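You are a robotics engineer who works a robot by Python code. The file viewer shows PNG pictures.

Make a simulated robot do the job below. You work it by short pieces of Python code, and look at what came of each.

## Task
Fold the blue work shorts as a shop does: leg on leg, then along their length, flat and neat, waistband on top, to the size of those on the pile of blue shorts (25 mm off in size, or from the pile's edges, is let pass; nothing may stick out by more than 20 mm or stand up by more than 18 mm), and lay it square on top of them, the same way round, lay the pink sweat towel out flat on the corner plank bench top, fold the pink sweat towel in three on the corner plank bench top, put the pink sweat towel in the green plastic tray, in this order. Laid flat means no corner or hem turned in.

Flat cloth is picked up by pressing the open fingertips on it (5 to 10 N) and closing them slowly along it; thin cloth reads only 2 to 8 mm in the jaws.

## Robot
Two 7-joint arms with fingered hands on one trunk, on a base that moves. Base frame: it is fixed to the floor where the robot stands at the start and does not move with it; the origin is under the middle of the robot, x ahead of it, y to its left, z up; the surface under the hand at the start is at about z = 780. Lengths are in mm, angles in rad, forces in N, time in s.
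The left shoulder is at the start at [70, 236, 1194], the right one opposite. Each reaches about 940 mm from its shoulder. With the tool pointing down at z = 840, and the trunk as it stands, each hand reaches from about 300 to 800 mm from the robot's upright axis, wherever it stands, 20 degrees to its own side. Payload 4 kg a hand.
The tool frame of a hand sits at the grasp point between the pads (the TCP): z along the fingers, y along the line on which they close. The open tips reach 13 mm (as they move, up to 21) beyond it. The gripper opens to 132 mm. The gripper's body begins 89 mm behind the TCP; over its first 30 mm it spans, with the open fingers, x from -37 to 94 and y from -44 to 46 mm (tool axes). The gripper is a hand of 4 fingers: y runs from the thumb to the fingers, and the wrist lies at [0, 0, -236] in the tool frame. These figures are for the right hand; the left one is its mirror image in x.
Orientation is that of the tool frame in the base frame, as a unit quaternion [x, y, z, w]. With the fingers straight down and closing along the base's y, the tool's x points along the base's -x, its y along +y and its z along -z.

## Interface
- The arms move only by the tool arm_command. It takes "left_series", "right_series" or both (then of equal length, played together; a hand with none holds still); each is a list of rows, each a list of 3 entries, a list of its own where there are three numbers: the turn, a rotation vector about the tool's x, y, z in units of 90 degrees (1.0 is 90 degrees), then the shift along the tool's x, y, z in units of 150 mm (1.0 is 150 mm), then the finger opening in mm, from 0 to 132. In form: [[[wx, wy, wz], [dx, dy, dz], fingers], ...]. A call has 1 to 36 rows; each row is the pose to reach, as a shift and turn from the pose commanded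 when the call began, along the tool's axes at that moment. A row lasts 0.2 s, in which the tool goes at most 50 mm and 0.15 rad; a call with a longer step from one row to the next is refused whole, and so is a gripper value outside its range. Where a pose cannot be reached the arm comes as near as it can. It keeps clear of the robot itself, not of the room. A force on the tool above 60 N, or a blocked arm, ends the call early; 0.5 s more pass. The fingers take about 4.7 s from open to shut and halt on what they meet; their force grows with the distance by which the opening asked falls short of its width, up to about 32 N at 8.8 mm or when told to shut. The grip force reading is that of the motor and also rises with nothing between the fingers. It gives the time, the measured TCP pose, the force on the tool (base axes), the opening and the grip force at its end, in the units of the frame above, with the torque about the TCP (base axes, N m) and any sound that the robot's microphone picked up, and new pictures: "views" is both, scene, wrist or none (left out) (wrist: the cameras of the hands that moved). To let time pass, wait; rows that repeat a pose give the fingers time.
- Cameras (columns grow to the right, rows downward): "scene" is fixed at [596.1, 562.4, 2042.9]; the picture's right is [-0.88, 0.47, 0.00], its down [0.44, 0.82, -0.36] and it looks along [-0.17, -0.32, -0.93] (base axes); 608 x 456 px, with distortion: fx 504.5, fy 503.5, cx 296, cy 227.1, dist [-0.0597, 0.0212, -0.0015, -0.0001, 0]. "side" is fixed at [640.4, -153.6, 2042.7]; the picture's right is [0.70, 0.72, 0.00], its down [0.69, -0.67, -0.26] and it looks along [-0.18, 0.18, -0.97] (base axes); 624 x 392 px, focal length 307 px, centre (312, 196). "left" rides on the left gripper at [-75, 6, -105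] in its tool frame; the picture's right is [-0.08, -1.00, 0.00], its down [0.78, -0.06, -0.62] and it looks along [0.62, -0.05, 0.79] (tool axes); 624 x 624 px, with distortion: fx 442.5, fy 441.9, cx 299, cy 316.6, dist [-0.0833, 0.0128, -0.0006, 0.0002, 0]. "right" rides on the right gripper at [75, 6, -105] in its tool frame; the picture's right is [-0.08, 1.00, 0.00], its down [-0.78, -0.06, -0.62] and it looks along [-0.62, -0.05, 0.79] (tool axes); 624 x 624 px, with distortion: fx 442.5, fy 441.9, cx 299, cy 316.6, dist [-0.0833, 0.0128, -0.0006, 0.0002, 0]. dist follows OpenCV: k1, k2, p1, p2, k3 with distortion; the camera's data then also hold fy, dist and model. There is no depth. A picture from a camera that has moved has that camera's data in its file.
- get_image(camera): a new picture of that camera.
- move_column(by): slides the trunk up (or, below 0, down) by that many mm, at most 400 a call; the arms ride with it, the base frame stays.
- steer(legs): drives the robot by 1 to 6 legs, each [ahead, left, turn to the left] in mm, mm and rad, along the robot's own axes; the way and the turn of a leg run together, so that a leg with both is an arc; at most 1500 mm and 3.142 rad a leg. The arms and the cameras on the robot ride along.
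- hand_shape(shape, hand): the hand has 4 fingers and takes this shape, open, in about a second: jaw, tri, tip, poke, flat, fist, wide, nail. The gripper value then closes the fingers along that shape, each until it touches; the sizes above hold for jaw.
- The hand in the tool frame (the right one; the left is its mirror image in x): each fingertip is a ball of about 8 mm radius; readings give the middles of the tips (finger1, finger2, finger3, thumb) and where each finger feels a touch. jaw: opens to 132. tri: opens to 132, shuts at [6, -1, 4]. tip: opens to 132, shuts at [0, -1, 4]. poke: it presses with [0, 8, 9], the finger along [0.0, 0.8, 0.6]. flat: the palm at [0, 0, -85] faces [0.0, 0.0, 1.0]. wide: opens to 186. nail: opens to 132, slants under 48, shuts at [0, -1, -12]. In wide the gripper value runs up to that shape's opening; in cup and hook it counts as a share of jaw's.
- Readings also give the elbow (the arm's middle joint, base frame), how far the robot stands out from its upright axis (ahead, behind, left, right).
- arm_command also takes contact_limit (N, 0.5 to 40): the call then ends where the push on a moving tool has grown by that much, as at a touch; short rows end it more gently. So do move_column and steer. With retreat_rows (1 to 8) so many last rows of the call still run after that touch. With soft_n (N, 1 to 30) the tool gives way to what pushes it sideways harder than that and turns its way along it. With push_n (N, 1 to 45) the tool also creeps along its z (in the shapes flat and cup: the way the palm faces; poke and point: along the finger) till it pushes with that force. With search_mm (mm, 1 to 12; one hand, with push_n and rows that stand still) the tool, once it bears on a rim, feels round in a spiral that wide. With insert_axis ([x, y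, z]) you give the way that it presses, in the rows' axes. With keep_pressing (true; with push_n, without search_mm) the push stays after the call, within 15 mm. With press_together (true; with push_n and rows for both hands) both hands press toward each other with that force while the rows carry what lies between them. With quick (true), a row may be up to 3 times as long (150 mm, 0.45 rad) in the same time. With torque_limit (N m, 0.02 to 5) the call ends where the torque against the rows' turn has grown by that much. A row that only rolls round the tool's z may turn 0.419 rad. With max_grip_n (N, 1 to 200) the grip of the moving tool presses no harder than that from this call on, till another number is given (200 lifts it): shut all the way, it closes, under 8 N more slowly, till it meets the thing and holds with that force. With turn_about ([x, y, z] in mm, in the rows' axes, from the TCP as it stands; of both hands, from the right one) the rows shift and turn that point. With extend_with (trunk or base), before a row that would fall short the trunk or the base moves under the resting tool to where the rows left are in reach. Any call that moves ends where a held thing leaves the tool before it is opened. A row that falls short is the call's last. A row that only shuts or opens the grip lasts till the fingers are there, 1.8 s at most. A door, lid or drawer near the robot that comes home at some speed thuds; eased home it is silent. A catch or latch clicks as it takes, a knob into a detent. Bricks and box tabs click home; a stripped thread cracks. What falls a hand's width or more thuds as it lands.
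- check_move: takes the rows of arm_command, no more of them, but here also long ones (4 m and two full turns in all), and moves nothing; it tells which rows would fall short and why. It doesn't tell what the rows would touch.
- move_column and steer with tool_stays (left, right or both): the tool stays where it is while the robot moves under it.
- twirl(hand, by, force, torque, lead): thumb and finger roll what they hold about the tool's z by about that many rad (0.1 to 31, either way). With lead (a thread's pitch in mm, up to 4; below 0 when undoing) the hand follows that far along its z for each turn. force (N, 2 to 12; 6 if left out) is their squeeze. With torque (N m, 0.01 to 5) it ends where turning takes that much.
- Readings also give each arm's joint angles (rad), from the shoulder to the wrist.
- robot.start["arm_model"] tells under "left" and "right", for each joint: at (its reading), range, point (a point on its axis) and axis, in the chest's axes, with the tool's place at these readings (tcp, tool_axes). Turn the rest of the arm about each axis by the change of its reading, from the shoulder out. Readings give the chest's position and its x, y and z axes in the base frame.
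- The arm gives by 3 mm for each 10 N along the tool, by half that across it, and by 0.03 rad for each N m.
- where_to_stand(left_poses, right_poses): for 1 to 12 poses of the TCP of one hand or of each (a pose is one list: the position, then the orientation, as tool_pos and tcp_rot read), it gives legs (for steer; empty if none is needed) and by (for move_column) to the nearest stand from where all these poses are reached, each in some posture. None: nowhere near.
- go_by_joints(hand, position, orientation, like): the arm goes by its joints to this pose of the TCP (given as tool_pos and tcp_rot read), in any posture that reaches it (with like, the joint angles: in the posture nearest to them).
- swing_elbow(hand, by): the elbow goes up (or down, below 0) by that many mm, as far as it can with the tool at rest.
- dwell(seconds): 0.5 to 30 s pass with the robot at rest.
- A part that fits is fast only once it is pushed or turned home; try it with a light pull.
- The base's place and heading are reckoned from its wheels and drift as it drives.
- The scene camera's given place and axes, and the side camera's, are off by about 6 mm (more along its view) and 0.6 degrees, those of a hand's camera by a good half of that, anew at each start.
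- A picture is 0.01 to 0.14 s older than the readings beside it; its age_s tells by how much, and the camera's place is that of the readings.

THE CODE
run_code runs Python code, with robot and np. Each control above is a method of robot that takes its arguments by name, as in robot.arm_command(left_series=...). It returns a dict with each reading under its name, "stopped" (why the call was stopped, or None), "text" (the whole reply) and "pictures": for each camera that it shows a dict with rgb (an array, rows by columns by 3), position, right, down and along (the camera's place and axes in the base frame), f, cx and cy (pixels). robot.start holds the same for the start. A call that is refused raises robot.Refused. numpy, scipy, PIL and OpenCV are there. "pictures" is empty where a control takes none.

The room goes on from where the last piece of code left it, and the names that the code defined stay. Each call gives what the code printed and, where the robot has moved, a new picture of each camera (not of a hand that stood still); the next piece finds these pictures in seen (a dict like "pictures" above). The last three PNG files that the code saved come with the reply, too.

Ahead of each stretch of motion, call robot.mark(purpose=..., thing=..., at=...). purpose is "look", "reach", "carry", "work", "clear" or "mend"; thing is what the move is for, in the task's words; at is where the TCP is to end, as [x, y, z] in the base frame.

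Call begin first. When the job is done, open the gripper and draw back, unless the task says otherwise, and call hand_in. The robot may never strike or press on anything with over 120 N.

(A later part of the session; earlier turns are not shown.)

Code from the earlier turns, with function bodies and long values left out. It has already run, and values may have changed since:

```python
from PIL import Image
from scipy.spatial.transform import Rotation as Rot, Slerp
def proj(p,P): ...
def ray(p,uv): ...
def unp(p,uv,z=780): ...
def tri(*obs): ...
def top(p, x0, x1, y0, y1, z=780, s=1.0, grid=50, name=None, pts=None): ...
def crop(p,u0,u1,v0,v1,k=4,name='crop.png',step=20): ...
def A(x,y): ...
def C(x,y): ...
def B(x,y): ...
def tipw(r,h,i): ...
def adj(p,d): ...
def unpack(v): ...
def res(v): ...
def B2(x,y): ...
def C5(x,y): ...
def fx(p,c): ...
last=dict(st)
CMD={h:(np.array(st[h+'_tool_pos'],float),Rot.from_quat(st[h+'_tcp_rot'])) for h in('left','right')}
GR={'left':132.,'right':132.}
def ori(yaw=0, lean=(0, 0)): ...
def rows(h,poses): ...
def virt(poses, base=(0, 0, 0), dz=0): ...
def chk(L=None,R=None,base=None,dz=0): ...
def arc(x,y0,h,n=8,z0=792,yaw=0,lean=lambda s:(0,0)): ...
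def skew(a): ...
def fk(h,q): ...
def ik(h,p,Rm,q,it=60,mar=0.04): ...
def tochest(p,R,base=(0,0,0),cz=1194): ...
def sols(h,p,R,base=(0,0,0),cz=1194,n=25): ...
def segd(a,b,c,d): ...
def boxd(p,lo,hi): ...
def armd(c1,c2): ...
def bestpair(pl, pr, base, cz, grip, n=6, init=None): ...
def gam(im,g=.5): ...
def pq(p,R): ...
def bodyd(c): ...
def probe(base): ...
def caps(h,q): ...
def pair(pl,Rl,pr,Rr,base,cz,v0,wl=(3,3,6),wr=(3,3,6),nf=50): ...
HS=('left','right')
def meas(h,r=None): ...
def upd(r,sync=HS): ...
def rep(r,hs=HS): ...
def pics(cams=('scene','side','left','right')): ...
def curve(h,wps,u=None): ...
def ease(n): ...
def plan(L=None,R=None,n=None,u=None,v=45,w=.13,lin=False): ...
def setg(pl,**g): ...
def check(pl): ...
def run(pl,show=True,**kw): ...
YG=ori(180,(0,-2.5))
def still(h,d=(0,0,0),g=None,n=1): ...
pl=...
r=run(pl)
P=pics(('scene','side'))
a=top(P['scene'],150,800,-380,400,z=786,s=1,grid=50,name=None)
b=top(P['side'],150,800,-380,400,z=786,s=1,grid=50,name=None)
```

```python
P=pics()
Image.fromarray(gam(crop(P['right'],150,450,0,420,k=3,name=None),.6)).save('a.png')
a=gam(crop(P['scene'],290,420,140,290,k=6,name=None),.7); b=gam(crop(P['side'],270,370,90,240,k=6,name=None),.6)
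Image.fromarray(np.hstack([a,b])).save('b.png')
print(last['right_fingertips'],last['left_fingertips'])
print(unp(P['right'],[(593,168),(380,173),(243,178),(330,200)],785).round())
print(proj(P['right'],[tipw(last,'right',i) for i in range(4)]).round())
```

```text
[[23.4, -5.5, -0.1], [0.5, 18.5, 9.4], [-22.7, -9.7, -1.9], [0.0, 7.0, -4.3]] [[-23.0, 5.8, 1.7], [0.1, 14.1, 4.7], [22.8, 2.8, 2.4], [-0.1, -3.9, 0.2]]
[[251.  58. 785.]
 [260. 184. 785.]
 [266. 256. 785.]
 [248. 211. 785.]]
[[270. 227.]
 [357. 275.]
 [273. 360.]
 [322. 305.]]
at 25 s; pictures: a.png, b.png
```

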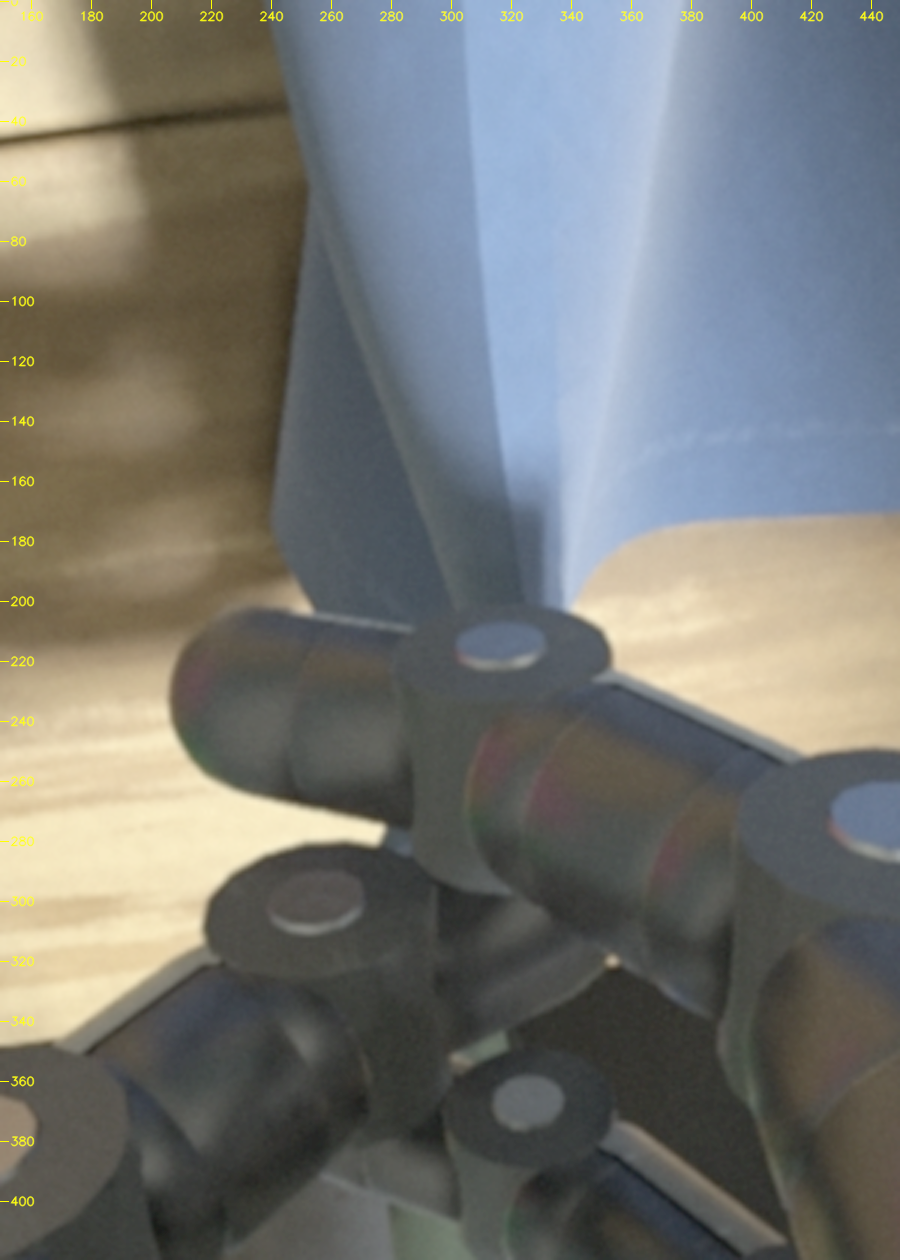

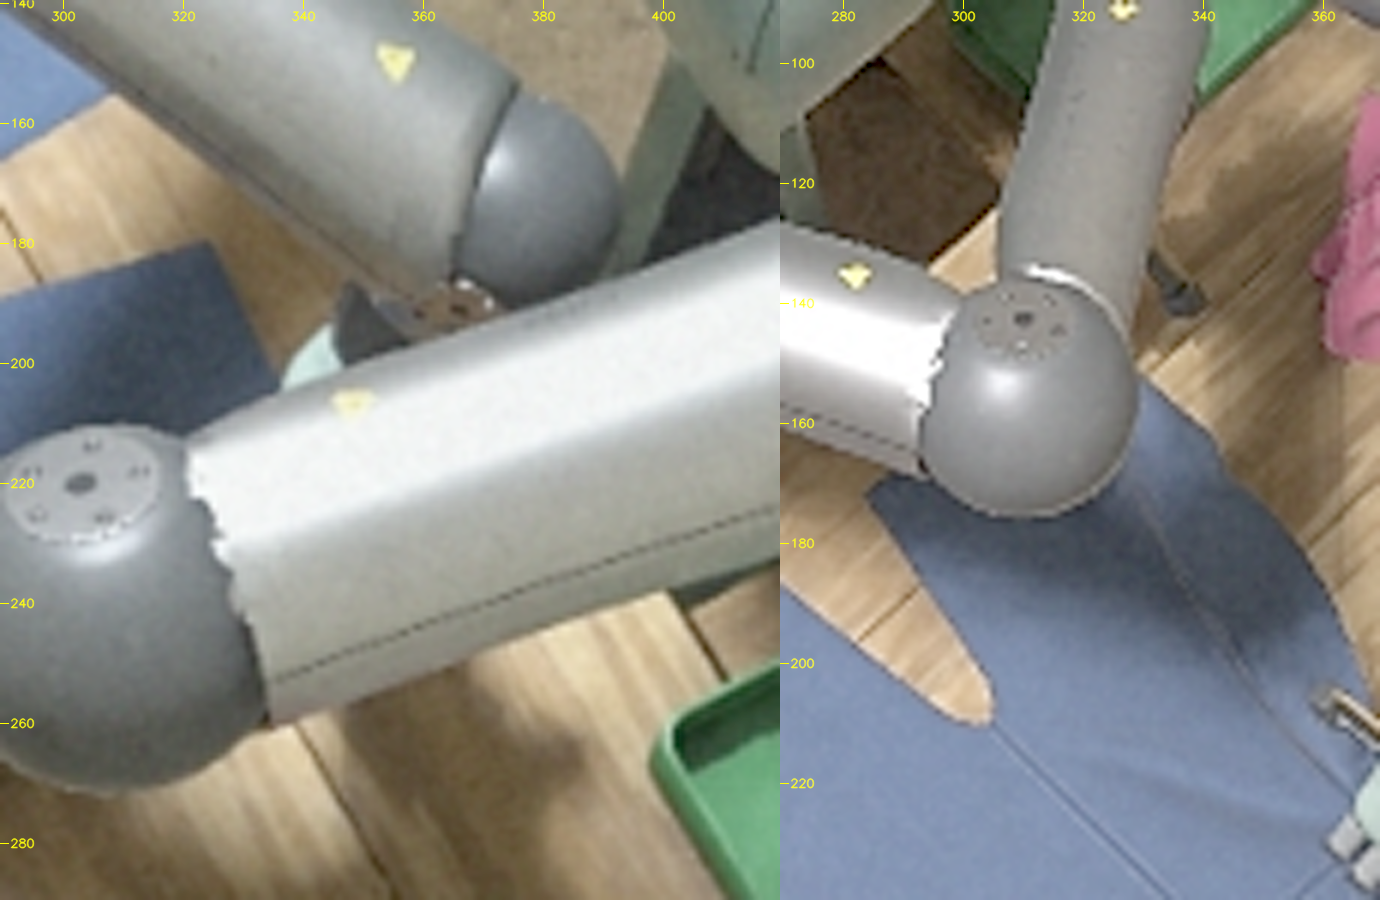

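```python
ok=None
for ll,lr in [((6,-8),(-8,-8)),((8,-12),(-14,-10)),((10,-14),(-20,-12)),((12,-16),(-26,-14))]:
    pl=plan(L=[((690,98,905),ori(180,(ll[0]*.7,ll[1]*.8)),0),((690,48,935),ori(180,ll),0)],R=[((277,165,985),ori(180,(lr[0]*.6,lr[1]*.8)),0),((277,72,1042),ori(180,lr),0)],n=12)
    t=check(pl); print(ll,lr,t)
    if 'every row' in t: ok=pl; break
if ok:
    robot.mark(purpose='work',thing='blue work shorts',at=[277,72,1042])
    r=run(ok)
```

```text
(6, -8) (-8, -8) every row is in reach
t 29.1 stopped None base [36.1, 145.0, 0.001] chest z 1270.5
  left [690.2, 47.6, 931.8] z [ 0.1  -0.14 -0.99] y [-0.01 -0.99  0.14] F [-0.9, 0.9, -0.3] w 4.4 gf 31.8 q [1.689, -0.201, -2.021, 0.82, -1.105, 0.375, 1.122]
  right [278.8, 70.6, 1039.7] z [-0.14 -0.14 -0.98] y [ 0.01 -0.99  0.14] F [0.3, 0.0, -0.6] w 0.0 gf 31.7 q [2.089, 0.255, -1.669, 2.501, -1.199, 0.518, -0.864]
   ! left joints allow a turn about the tool's z of: [4.538, -2.269]
   ! right joints allow a turn about the tool's z of: [3.84, -2.094]
at 29 s; pictures: scene, right, left, side
```

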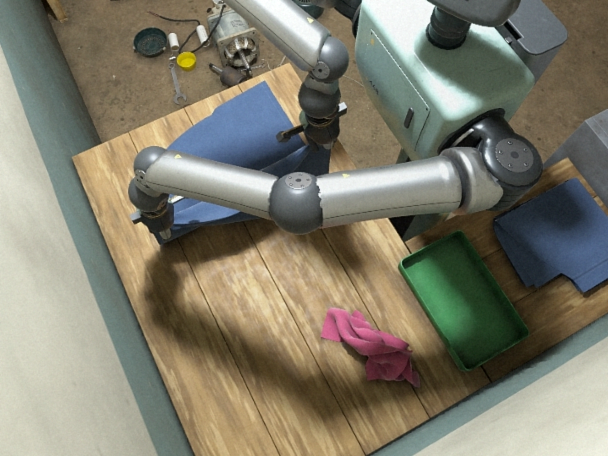

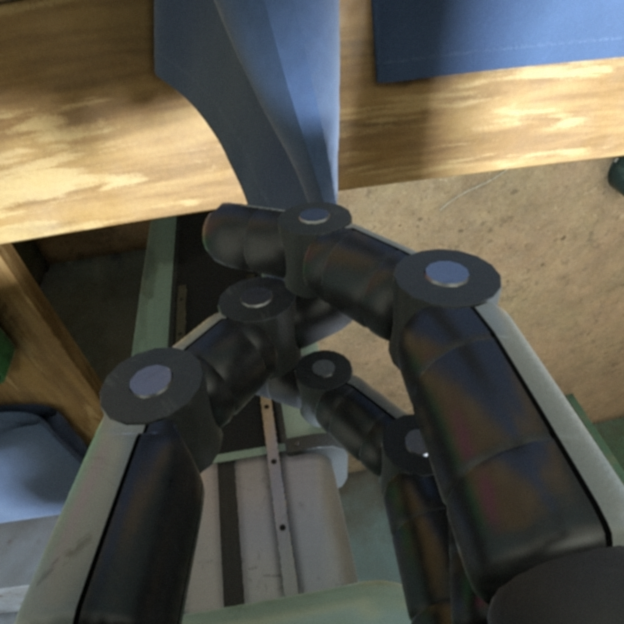

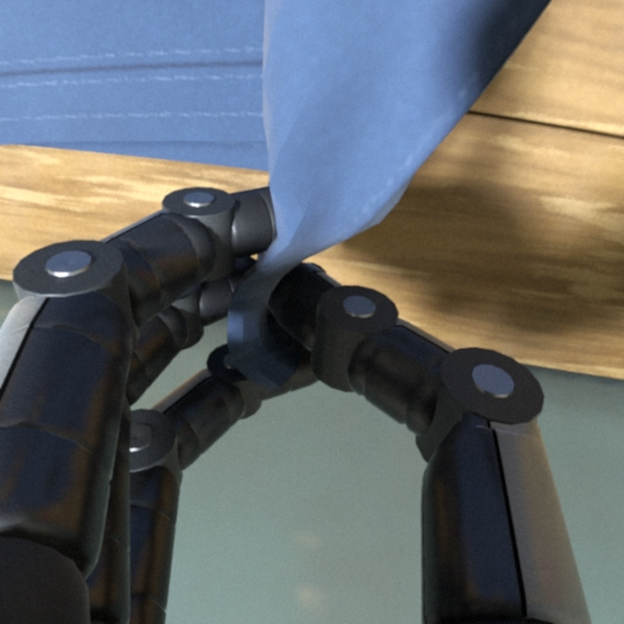

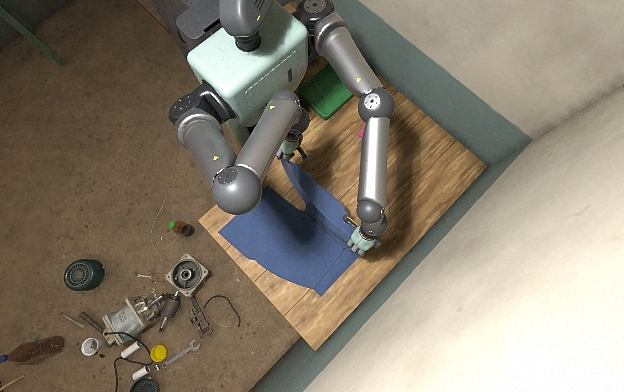

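```python
v=np.r_[last['left_joint angles'],last['right_joint angles']]
Rl=ori(180,(6,-8)); Rr=ori(180,(-8,-8))
for yl,yr in[(48,71),(25,25)]:
    vv=v.copy()
    for b in[(36,145,0),(28,95,-15),(20,45,-30),(10,20,-25),(15,10,-28)]:
        a=pair((690,yl,935),Rl,(278,yr,1045),Rr,b,1270,vv); vv=a[2]; print(yl,yr,b,a[:2])
for b in[(20,45,-30),(10,20,-25),(15,10,-28),(40,50,-30)]:
    a=pair((690,-140,803),ori(180,(0,10)),(278,-262,803),ori(180,(0,15)),b,1270,vv); print('end',b,a[:2])
for ll,lr in [((6,-8),(-8,-8)),((8,-12),(-14,-10)),((10,-14),(-20,-12))]:
    print(ll,lr,check(plan(L=[((690,22,940),ori(180,ll),0)],R=[((278,25,1052),ori(180,lr),0)],n=4)))
```

```text
48 71 (36, 145, 0) (0.01, [[6.0, -8.0], [-10.0, -10.0]])
48 71 (28, 95, -15) (0.0, [[6.0, -8.0], [-8.0, -8.0]])
48 71 (20, 45, -30) (0.1, [[6.0, -8.0], [-7.0, 1.0]])
48 71 (10, 20, -25) (0.1, [[6.0, -8.0], [-8.0, 1.0]])
48 71 (15, 10, -28) (0.24, [[6.0, -8.0], [-7.0, 5.0]])
25 25 (36, 145, 0) (0.14, [[6.0, -8.0], [-16.0, -14.0]])
25 25 (28, 95, -15) (0.0, [[6.0, -8.0], [-8.0, -8.0]])
25 25 (20, 45, -30) (0.0, [[6.0, -8.0], [-8.0, -7.0]])
25 25 (10, 20, -25) (0.0, [[6.0, -8.0], [-8.0, -7.0]])
25 25 (15, 10, -28) (0.03, [[6.0, -8.0], [-7.0, -3.0]])
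end (20, 45, -30) (0.03, [[3.0, 7.0], [0.0, 15.0]])
end (10, 20, -25) (0.08, [[5.0, 5.0], [-0.0, 15.0]])
end (15, 10, -28) (0.01, [[2.0, 8.0], [-0.0, 15.0]])
end (40, 50, -30) (0.01, [[2.0, 8.0], [0.0, 15.0]])
(6, -8) (-8, -8) right hand would fall short: row 2, 3, 4 (row 2: joint 4, 5 at its end (1 is at the shoulder); short by 13.0 mm and 0.0 rad; the last pose is in reach with the trunk moved by -100.0 mm; with extend_with the robot looks for a place from which the rows are in reach)
(8, -12) (-14, -10) every row is in reach
(10, -14) (-20, -12) every row is in reach
at 30 s; pictures: scene, side
```

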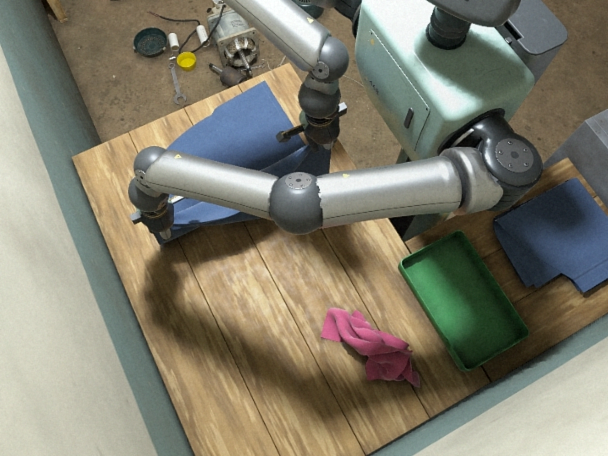

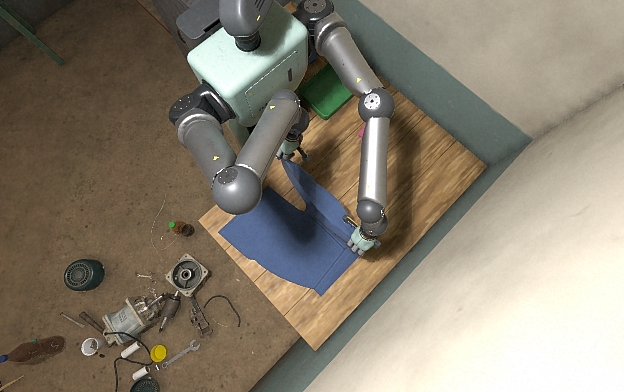

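```python
def leg(x,y,hd,frm=None):
    bx,by,bh=frm or last['robot x, y, heading']; th=np.radians(hd)-bh
    d=Rot.from_euler('z',-bh).apply([x-bx,y-by,0])[:2]
    M=np.eye(2) if abs(th)<1e-4 else np.array([[np.sin(th),-(1-np.cos(th))],[1-np.cos(th),np.sin(th)]])/th
    a=np.linalg.solve(M,d); return [float(a[0]),float(a[1]),float(th)]
robot.mark(purpose='work',thing='blue work shorts',at=[278,25,1055])
r=run(plan(L=[((690,22,942),ori(180,(8,-10)),0)],R=[((278,25,1055),ori(180,(-14,-10)),0)],n=4))
r=upd(robot.steer(legs=[leg(30,55,-28)],tool_stays='both')); rep(r)
```

```text
t 31.1 stopped None base [36.1, 145.0, 0.001] chest z 1270.2
  left [689.9, 22.1, 939.5] z [ 0.13 -0.17 -0.98] y [-0.01 -0.98  0.17] F [-1.2, 0.6, -0.9] w 4.1 gf 32.2 q [1.689, -0.218, -1.988, 0.824, -1.084, 0.339, 1.148]
  right [279.3, 23.2, 1051.8] z [-0.25 -0.17 -0.95] y [ 0.02 -0.99  0.17] F [0.2, -0.1, -0.7] w 0.0 gf 31.6 q [2.098, 0.419, -1.707, 2.519, -1.239, 0.644, -1.025]
   ! left joints allow a turn about the tool's z of: [4.712, -2.269]
   ! right joints allow a turn about the tool's z of: [4.014, -1.92]
t 35.9 stopped None base [35.6, 57.8, -0.497] chest z 1270.3
  left [690.1, 24.4, 939.1] z [ 0.14 -0.17 -0.98] y [-0.01 -0.98  0.17] F [-0.6, 1.1, -1.5] w 1.4 gf 31.5 q [1.812, 0.859, -2.0, 1.709, -1.105, 0.026, 1.339]
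  right [279.7, 26.5, 1052.7] z [-0.25 -0.17 -0.95] y [ 0.02 -0.99  0.17] F [0.1, -0.2, -0.6] w 0.0 gf 31.8 q [2.176, -0.3, -1.653, 1.932, -1.237, 0.716, -1.393]
at 36 s; pictures: scene, right, left, side
```

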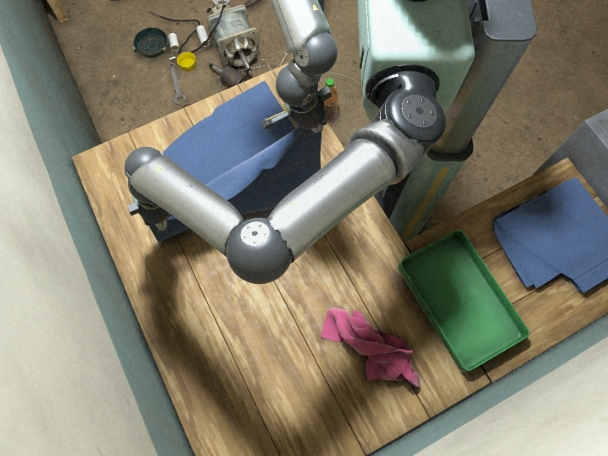

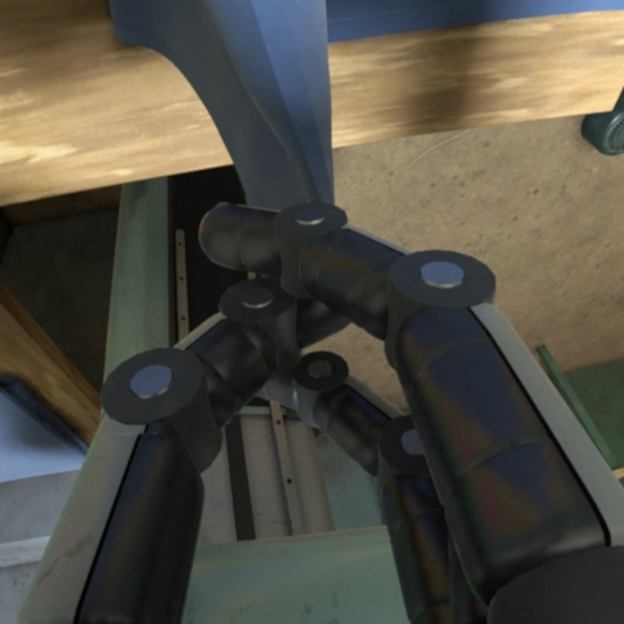

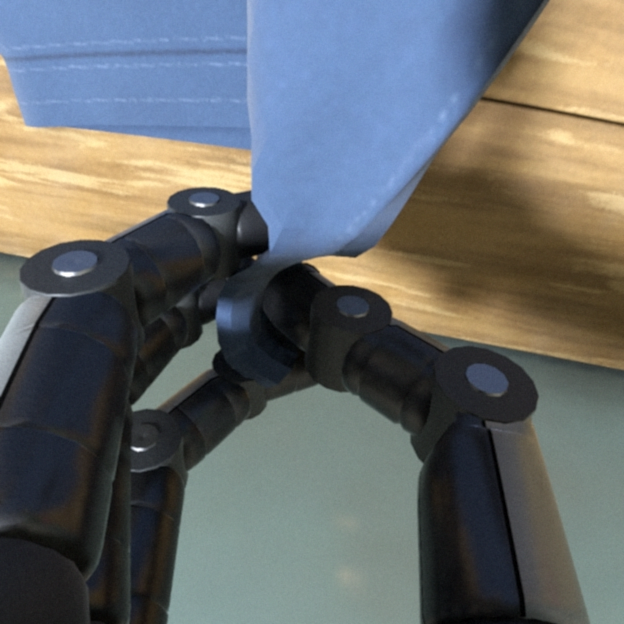

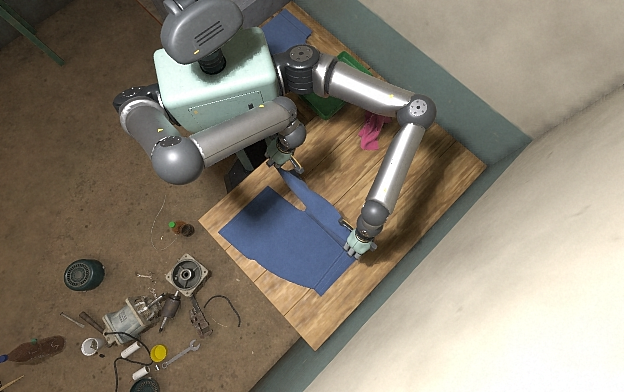

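```python
P=pics()
Image.fromarray(gam(crop(P['scene'],120,380,60,270,k=5,name=None),.6)).save('a.png')
Image.fromarray(gam(crop(P['side'],200,390,130,310,k=6,name=None),.6)).save('b.png')
print(unp(P['right'],[(117,42),(330,42),(190,92)],783).round())
print(unp(P['scene'],[(321,168),(268,80),(132,181)],785).round())
print(last['right_fingertips'],last['left_fingertips'])
```

```text
[[269. 106. 783.]
 [248. -47. 783.]
 [226.  64. 783.]]
[[ 236.   28.  785.]
 [ 235. -304.  785.]
 [ 718. -180.  785.]]
[[23.2, -14.1, -3.5], [0.1, 19.6, 11.6], [-22.6, -14.0, -2.5], [-0.4, 7.7, -1.2]] [[-23.0, 2.9, 2.6], [0.5, 16.1, 6.4], [22.7, -5.8, -1.3], [0.8, -1.4, -1.3]]
at 37 s; pictures: a.png, b.png
```

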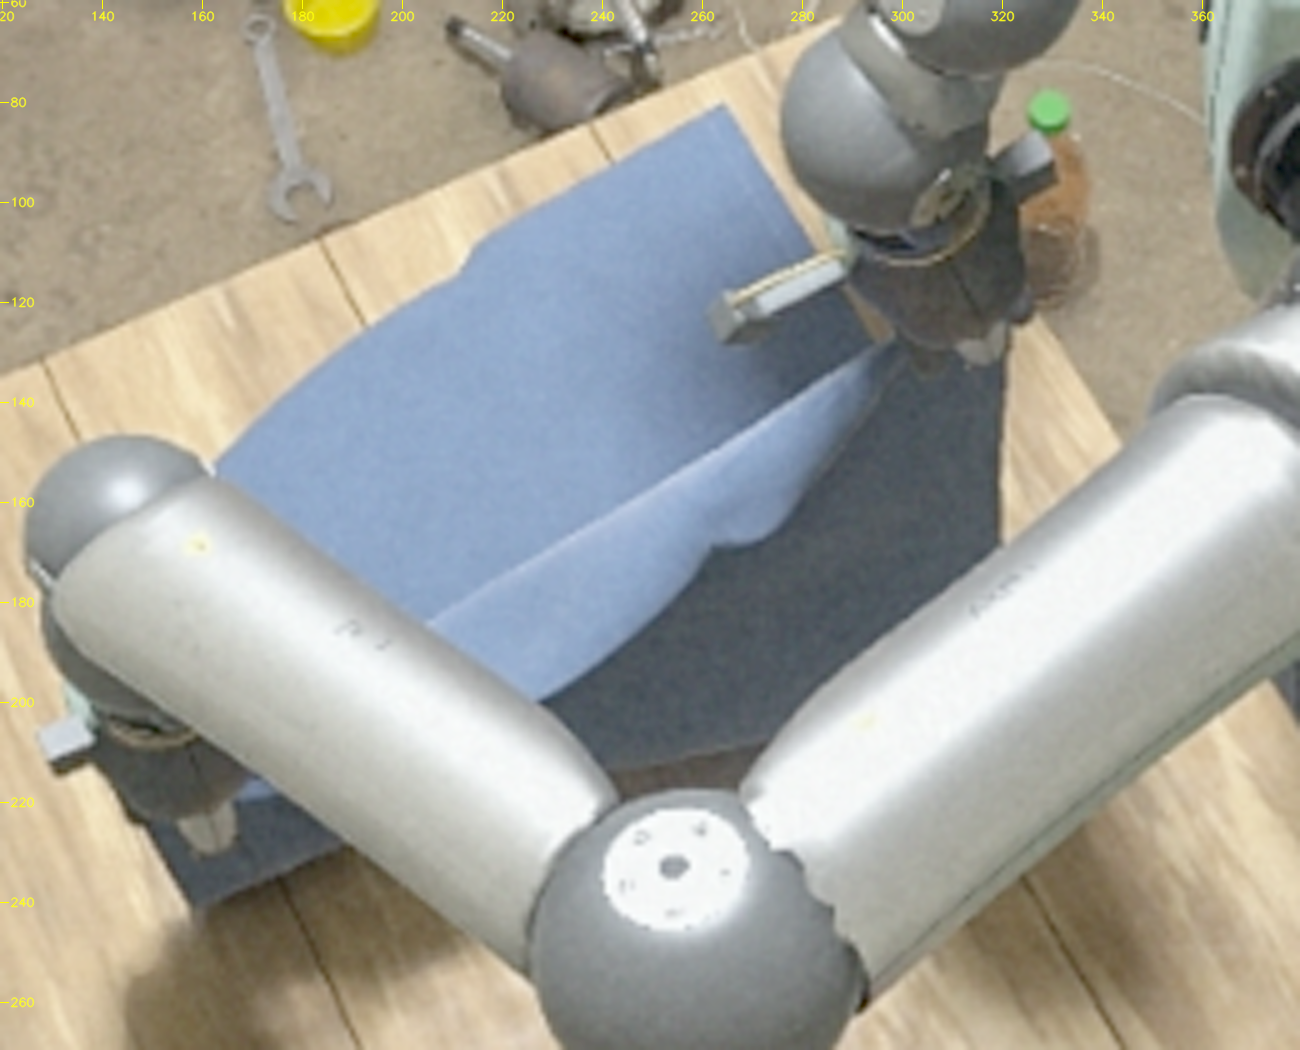

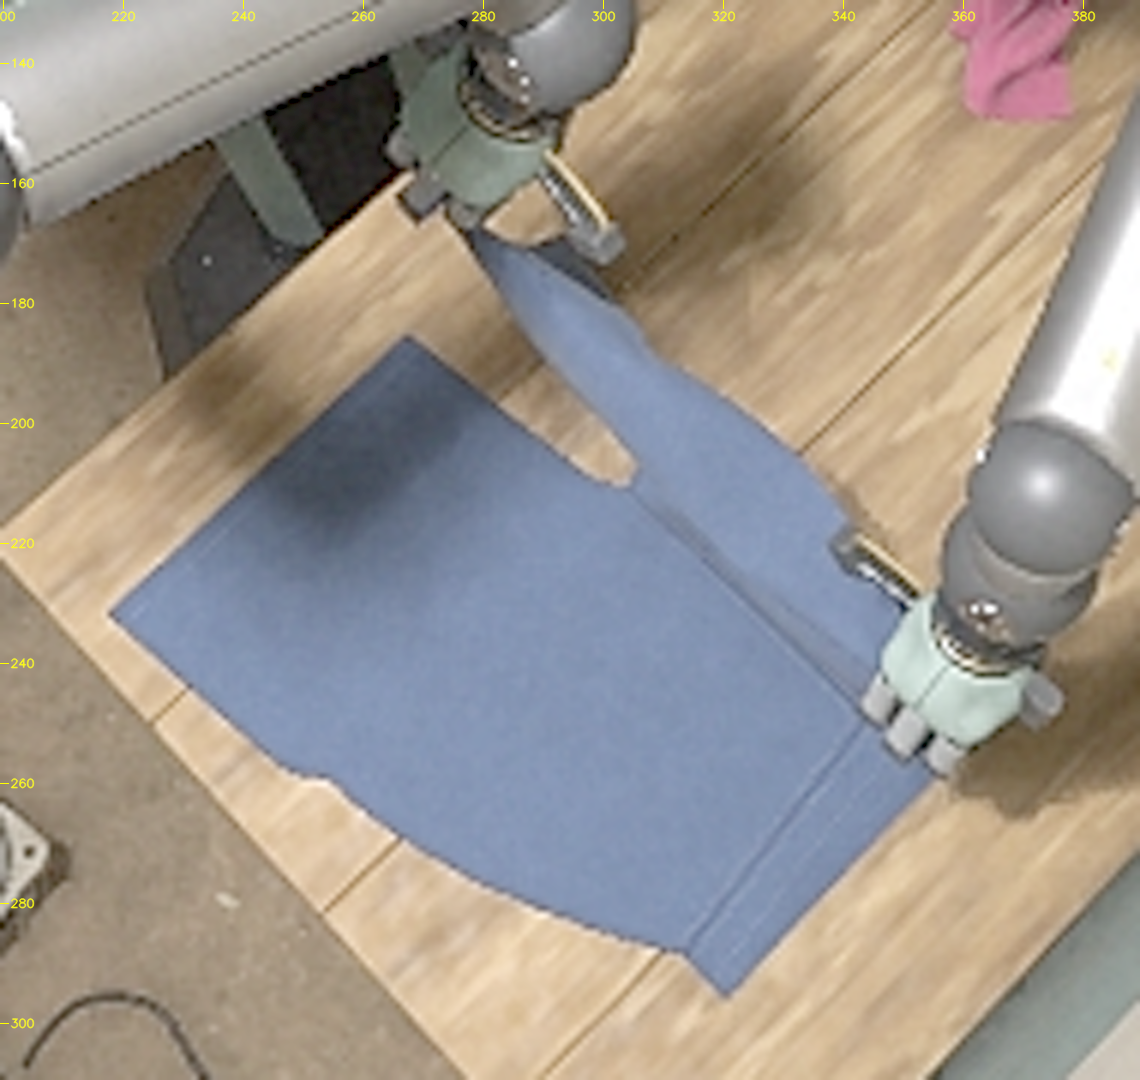

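```python
ok=None
for ll,lr in [((20,28),(0,35)),((15,20),(0,35)),((12,12),(0,30)),((8,5),(0,25))]:
    pl=plan(L=[((690,-62,912),ori(180,(ll[0]*.6,ll[1]*.4)),0),((690,-118,852),ori(180,(ll[0]*.9,ll[1]*.9)),0),((690,-138,818),ori(180,ll),0)],
            R=[((279,-105,1005),ori(180,(-5,lr[1]*.4)),0),((278,-215,895),ori(180,(0,lr[1]*.9)),0),((277,-260,820),ori(180,lr),0)],n=16)
    t=check(pl); print(ll,lr,t)
    if 'every row' in t: ok=pl; break
if ok:
    robot.mark(purpose='work',thing='blue work shorts',at=[277,-260,820])
    r=run(ok)
    P=pics(('scene','side'))
    a=top(P['scene'],150,800,-380,150,z=790,s=1.4,grid=50,name=None)
    b=top(P['side'],150,800,-380,150,z=790,s=1.4,grid=50,name=None)
    Image.fromarray(gam(np.hstack([a,b]),.7)).save('a.png')
```

```text
(20, 28) (0, 35) left hand would fall short: row 14, 15, 16 (row 14: joint 3 at its end (1 is at the shoulder); short by 16.0 mm and 0.035 rad; the last pose is in reach with the trunk moved by -100.0 mm; with extend_with the robot looks for a place from which the rows are in reach)
(15, 20) (0, 35) left hand would fall short: row 16 (row 16: joint 3 at its end (1 is at the shoulder); short by 9.0 mm and 0.017 rad; another posture of the arm reaches the last pose; with extend_with the robot looks for a place from which the rows are in reach)
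(12, 12) (0, 30) every row is in reach
t 40.7 stopped None base [35.6, 57.8, -0.497] chest z 1269.2
  left [689.7, -140.2, 818.6] z [ 0.21  0.21 -0.96] y [ 0.02 -0.98 -0.21] F [-1.0, 0.4, 0.2] w 0.3 gf 31.7 q [1.487, -0.077, -2.182, 0.672, -1.26, 0.145, 1.323]
  right [276.8, -261.9, 819.2] z [ 0.    0.5  -0.86] y [ 0.   -0.86 -0.5 ] F [0.5, 0.1, -0.2] w 0.0 gf 31.8 q [1.58, 0.925, -2.189, 2.005, -0.745, 0.215, -2.628]
   ! left joints allow a turn about the tool's z of: [4.538, -1.92]
   ! right joints allow a turn about the tool's z of: [5.76, -0.349]
at 41 s; pictures: scene, right, left, side, a.png
```

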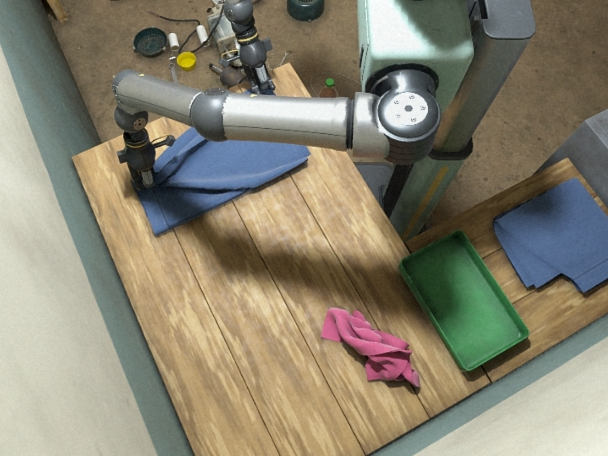

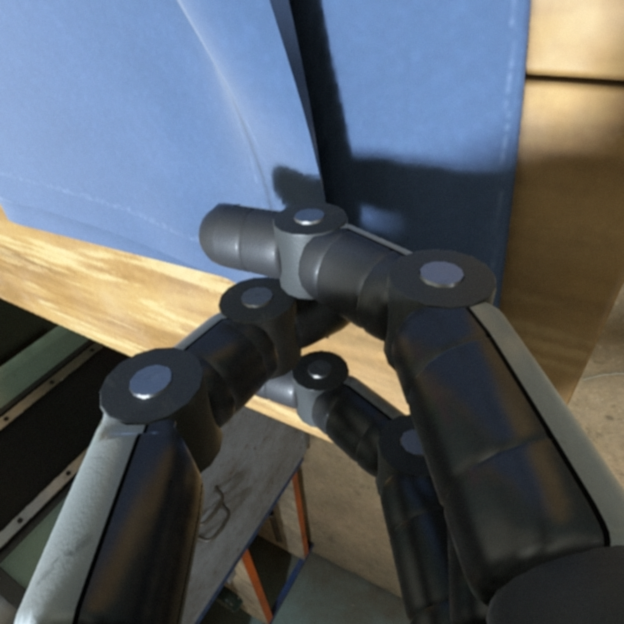

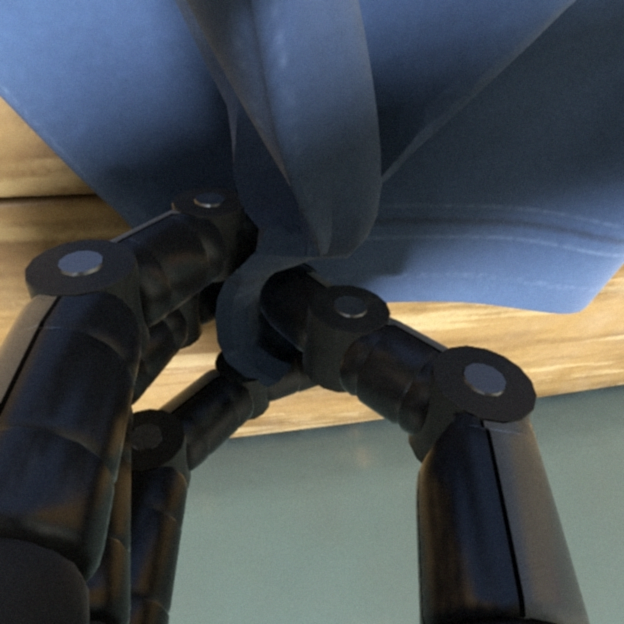

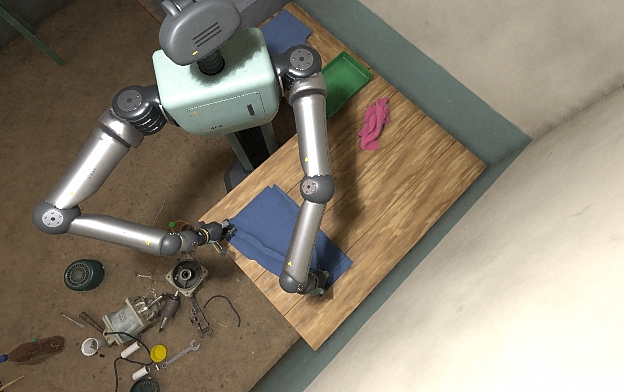

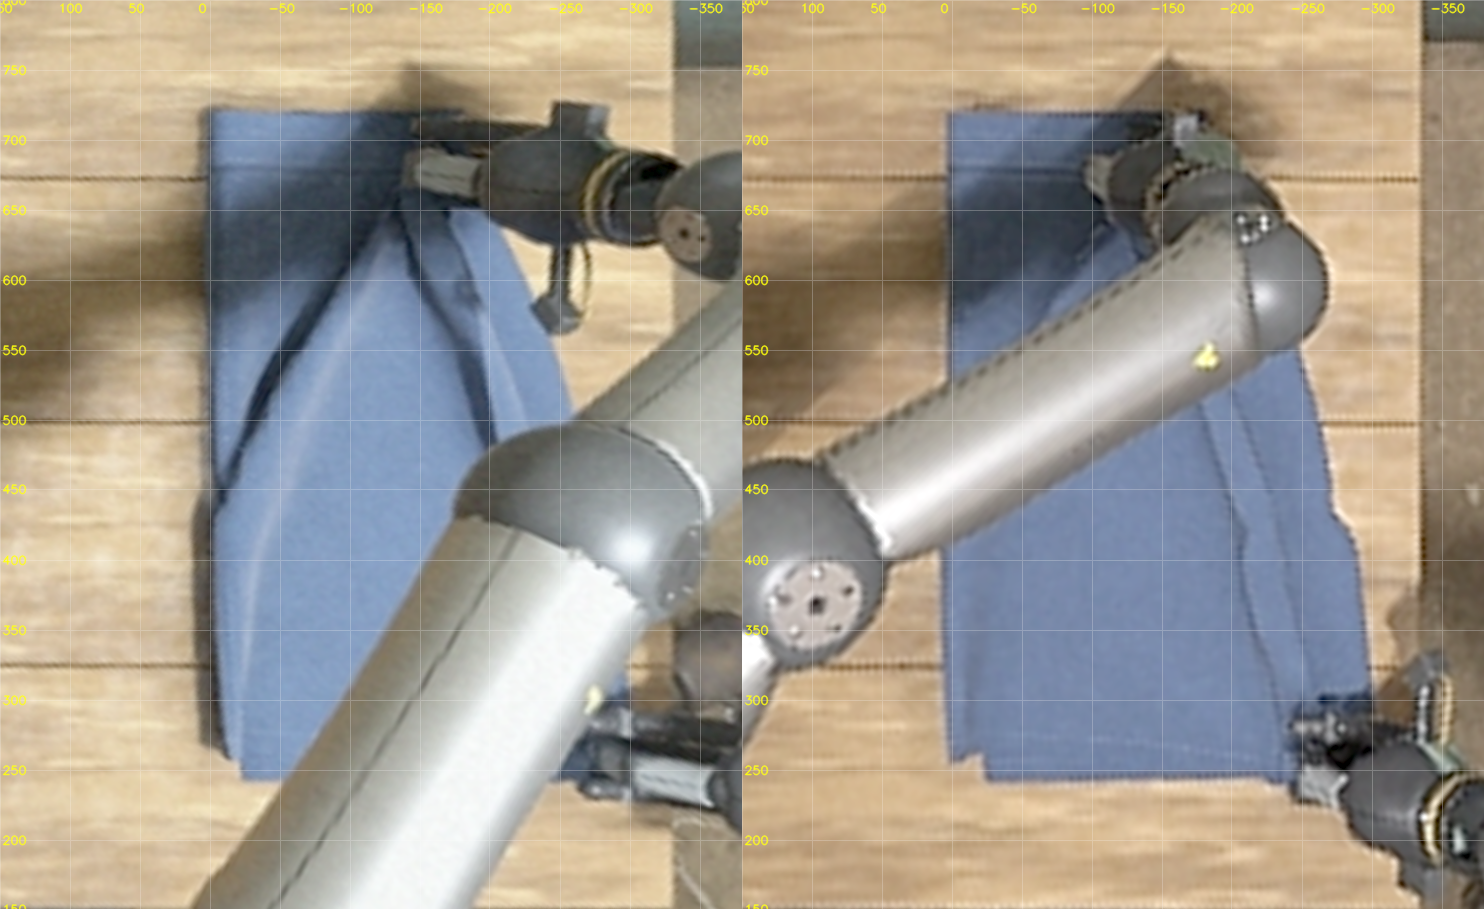

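```python
for lr in (50,40,30):
    pl=plan(L=[((691,-139,808),ori(180,(12,14)),0)],R=[((271,-284,812),ori(180,(0,lr)),0)],n=6)
    t=check(pl); print(lr,t)
    if 'every row' in t: break
robot.mark(purpose='work',thing='blue work shorts',at=[271,-284,812])
r=run(pl)
def both(x0,x1,y0,y1,z=790,s=1.4,name='a.png',grid=50,g=.7):
    global P
    P=pics()
    a=top(P['scene'],x0,x1,y0,y1,z=z,s=s,grid=grid,name=None); b=top(P['side'],x0,x1,y0,y1,z=z,s=s,grid=grid,name=None)
    Image.fromarray(gam(np.hstack([a,b]),g)).save(name)
both(150,800,-380,150)
```

```text
50 every row is in reach
t 42.4 stopped None base [35.6, 57.8, -0.495] chest z 1269.4
  left [691.3, -141.7, 808.9] z [ 0.21  0.24 -0.95] y [ 0.03 -0.97 -0.24] F [-2.2, -0.6, 1.2] w 0.3 gf 31.9 q [1.428, -0.175, -2.265, 0.475, -1.269, 0.23, 1.255]
  right [271.9, -284.7, 813.9] z [ 0.01  0.77 -0.64] y [ 0.01 -0.64 -0.77] F [3.0, 2.7, 5.9] w 0.0 gf 32.1 q [1.456, 0.965, -2.192, 1.716, -0.637, 0.691, -2.857]
   ! left joints allow a turn about the tool's z of: [4.363, -1.92]
   ! right joints allow a turn about the tool's z of: [6.109, -0.175]
at 43 s; pictures: scene, right, left, side, a.png
```

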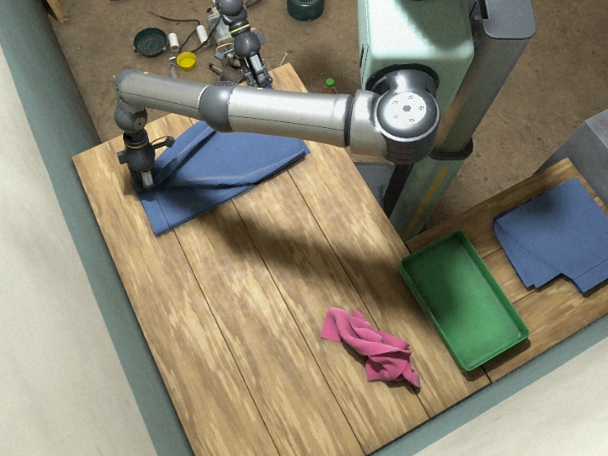

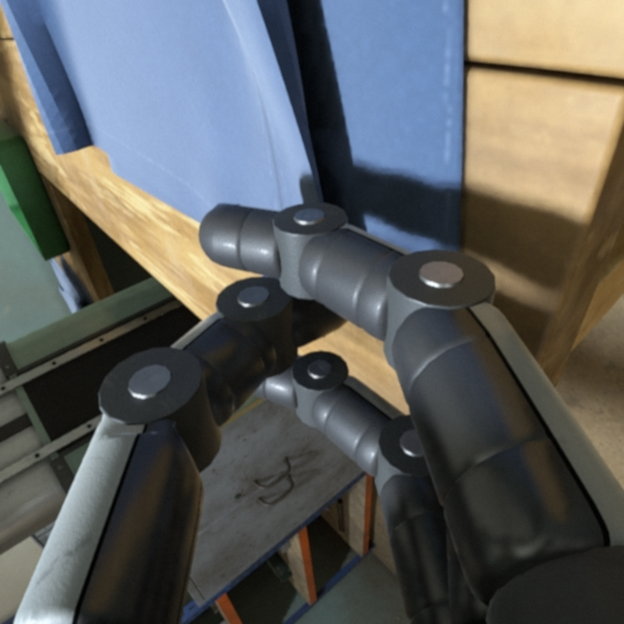

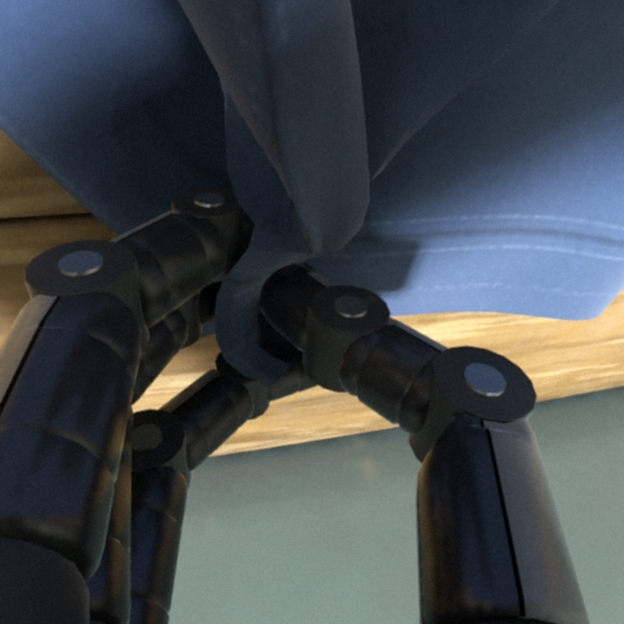

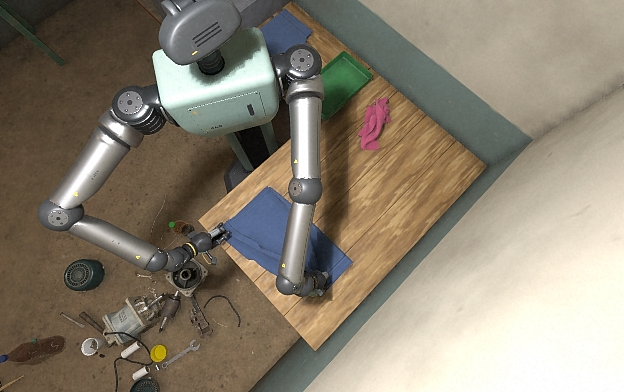

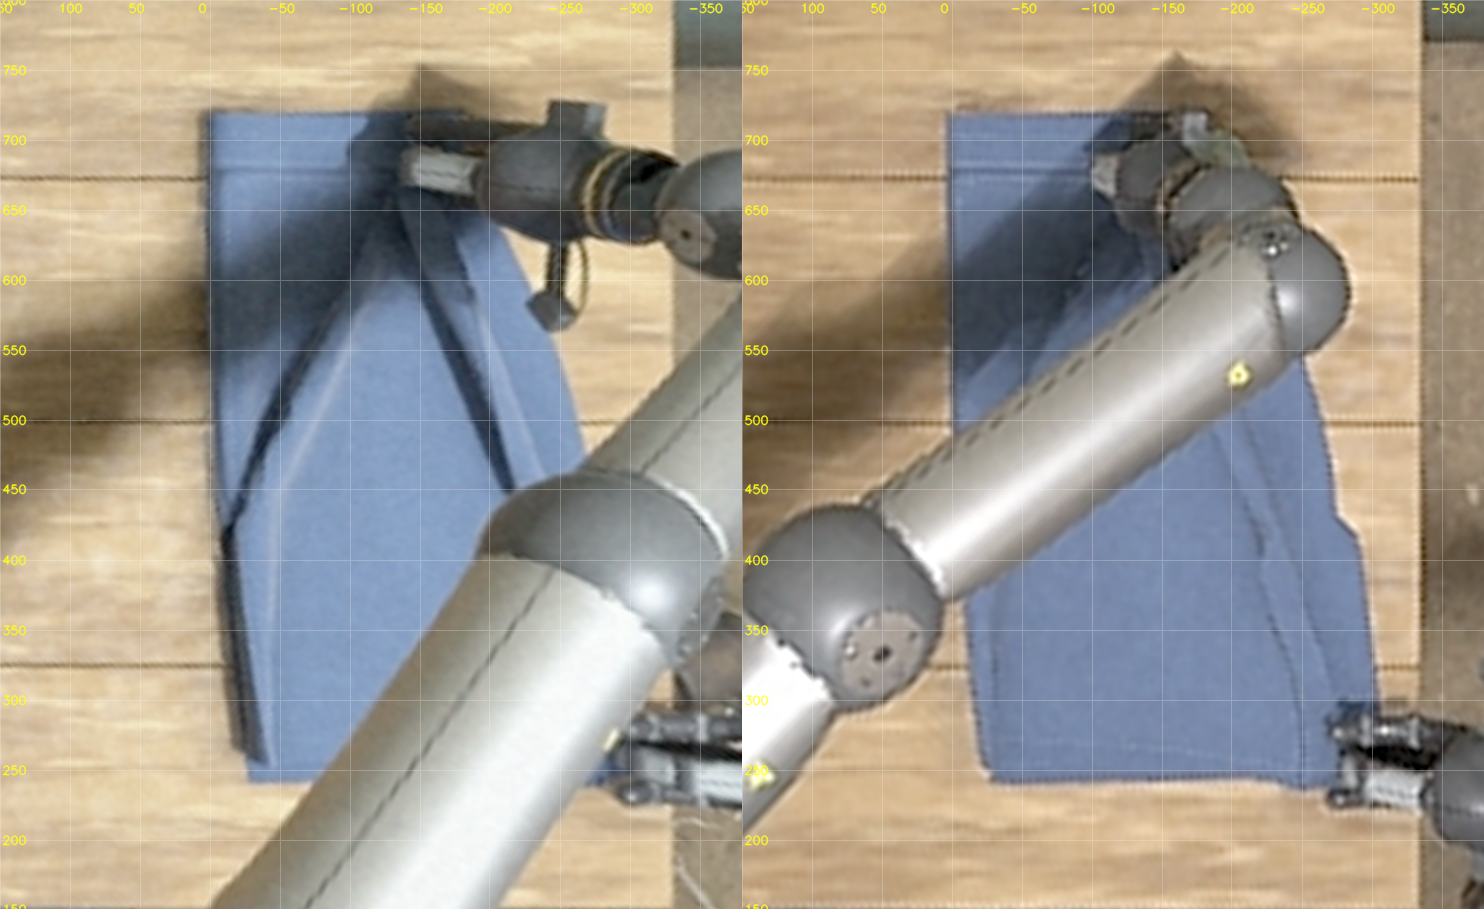

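```python
robot.mark(purpose='clear',thing='blue work shorts',at=[271,-335,870])
pl=plan(L=[((691,-153,808),ori(180,(13,6)),32),((691,-200,808),ori(180,(16,-5)),32),((680,-225,865),ori(180,(16,-8)),40)],
        R=[((272,-292,822),ori(180,(0,35)),32),((272,-335,822),ori(180,(0,22)),32),((290,-350,880),ori(180,(0,10)),40)],n=18,u=[0,.4,.75,1],lin=True)
t=check(pl); print(t)
if 'every row' in t: r=run(pl)
both(150,800,-380,150)
```

```text
every row is in reach
t 46.8 stopped None base [35.6, 57.8, -0.497] chest z 1272.8
  left [679.8, -226.9, 864.5] z [ 0.28 -0.13 -0.95] y [-0.02 -0.99  0.13] F [-0.2, 0.8, -0.7] w 39.4 gf 0.1 q [1.571, 0.106, -1.991, 1.047, -1.038, -0.065, 1.477]
  right [289.4, -352.0, 879.2] z [-0.    0.18 -0.98] y [-0.   -0.98 -0.18] F [-0.4, 0.2, -0.4] w 39.1 gf 0.0 q [1.813, 0.929, -2.176, 2.075, -1.042, 0.079, -2.541]
   ! left joints allow a turn about the tool's z of: [4.887, -4.712]
   ! right joints allow a turn about the tool's z of: [5.585, -0.524]
at 47 s; pictures: scene, right, left, side, a.png
```

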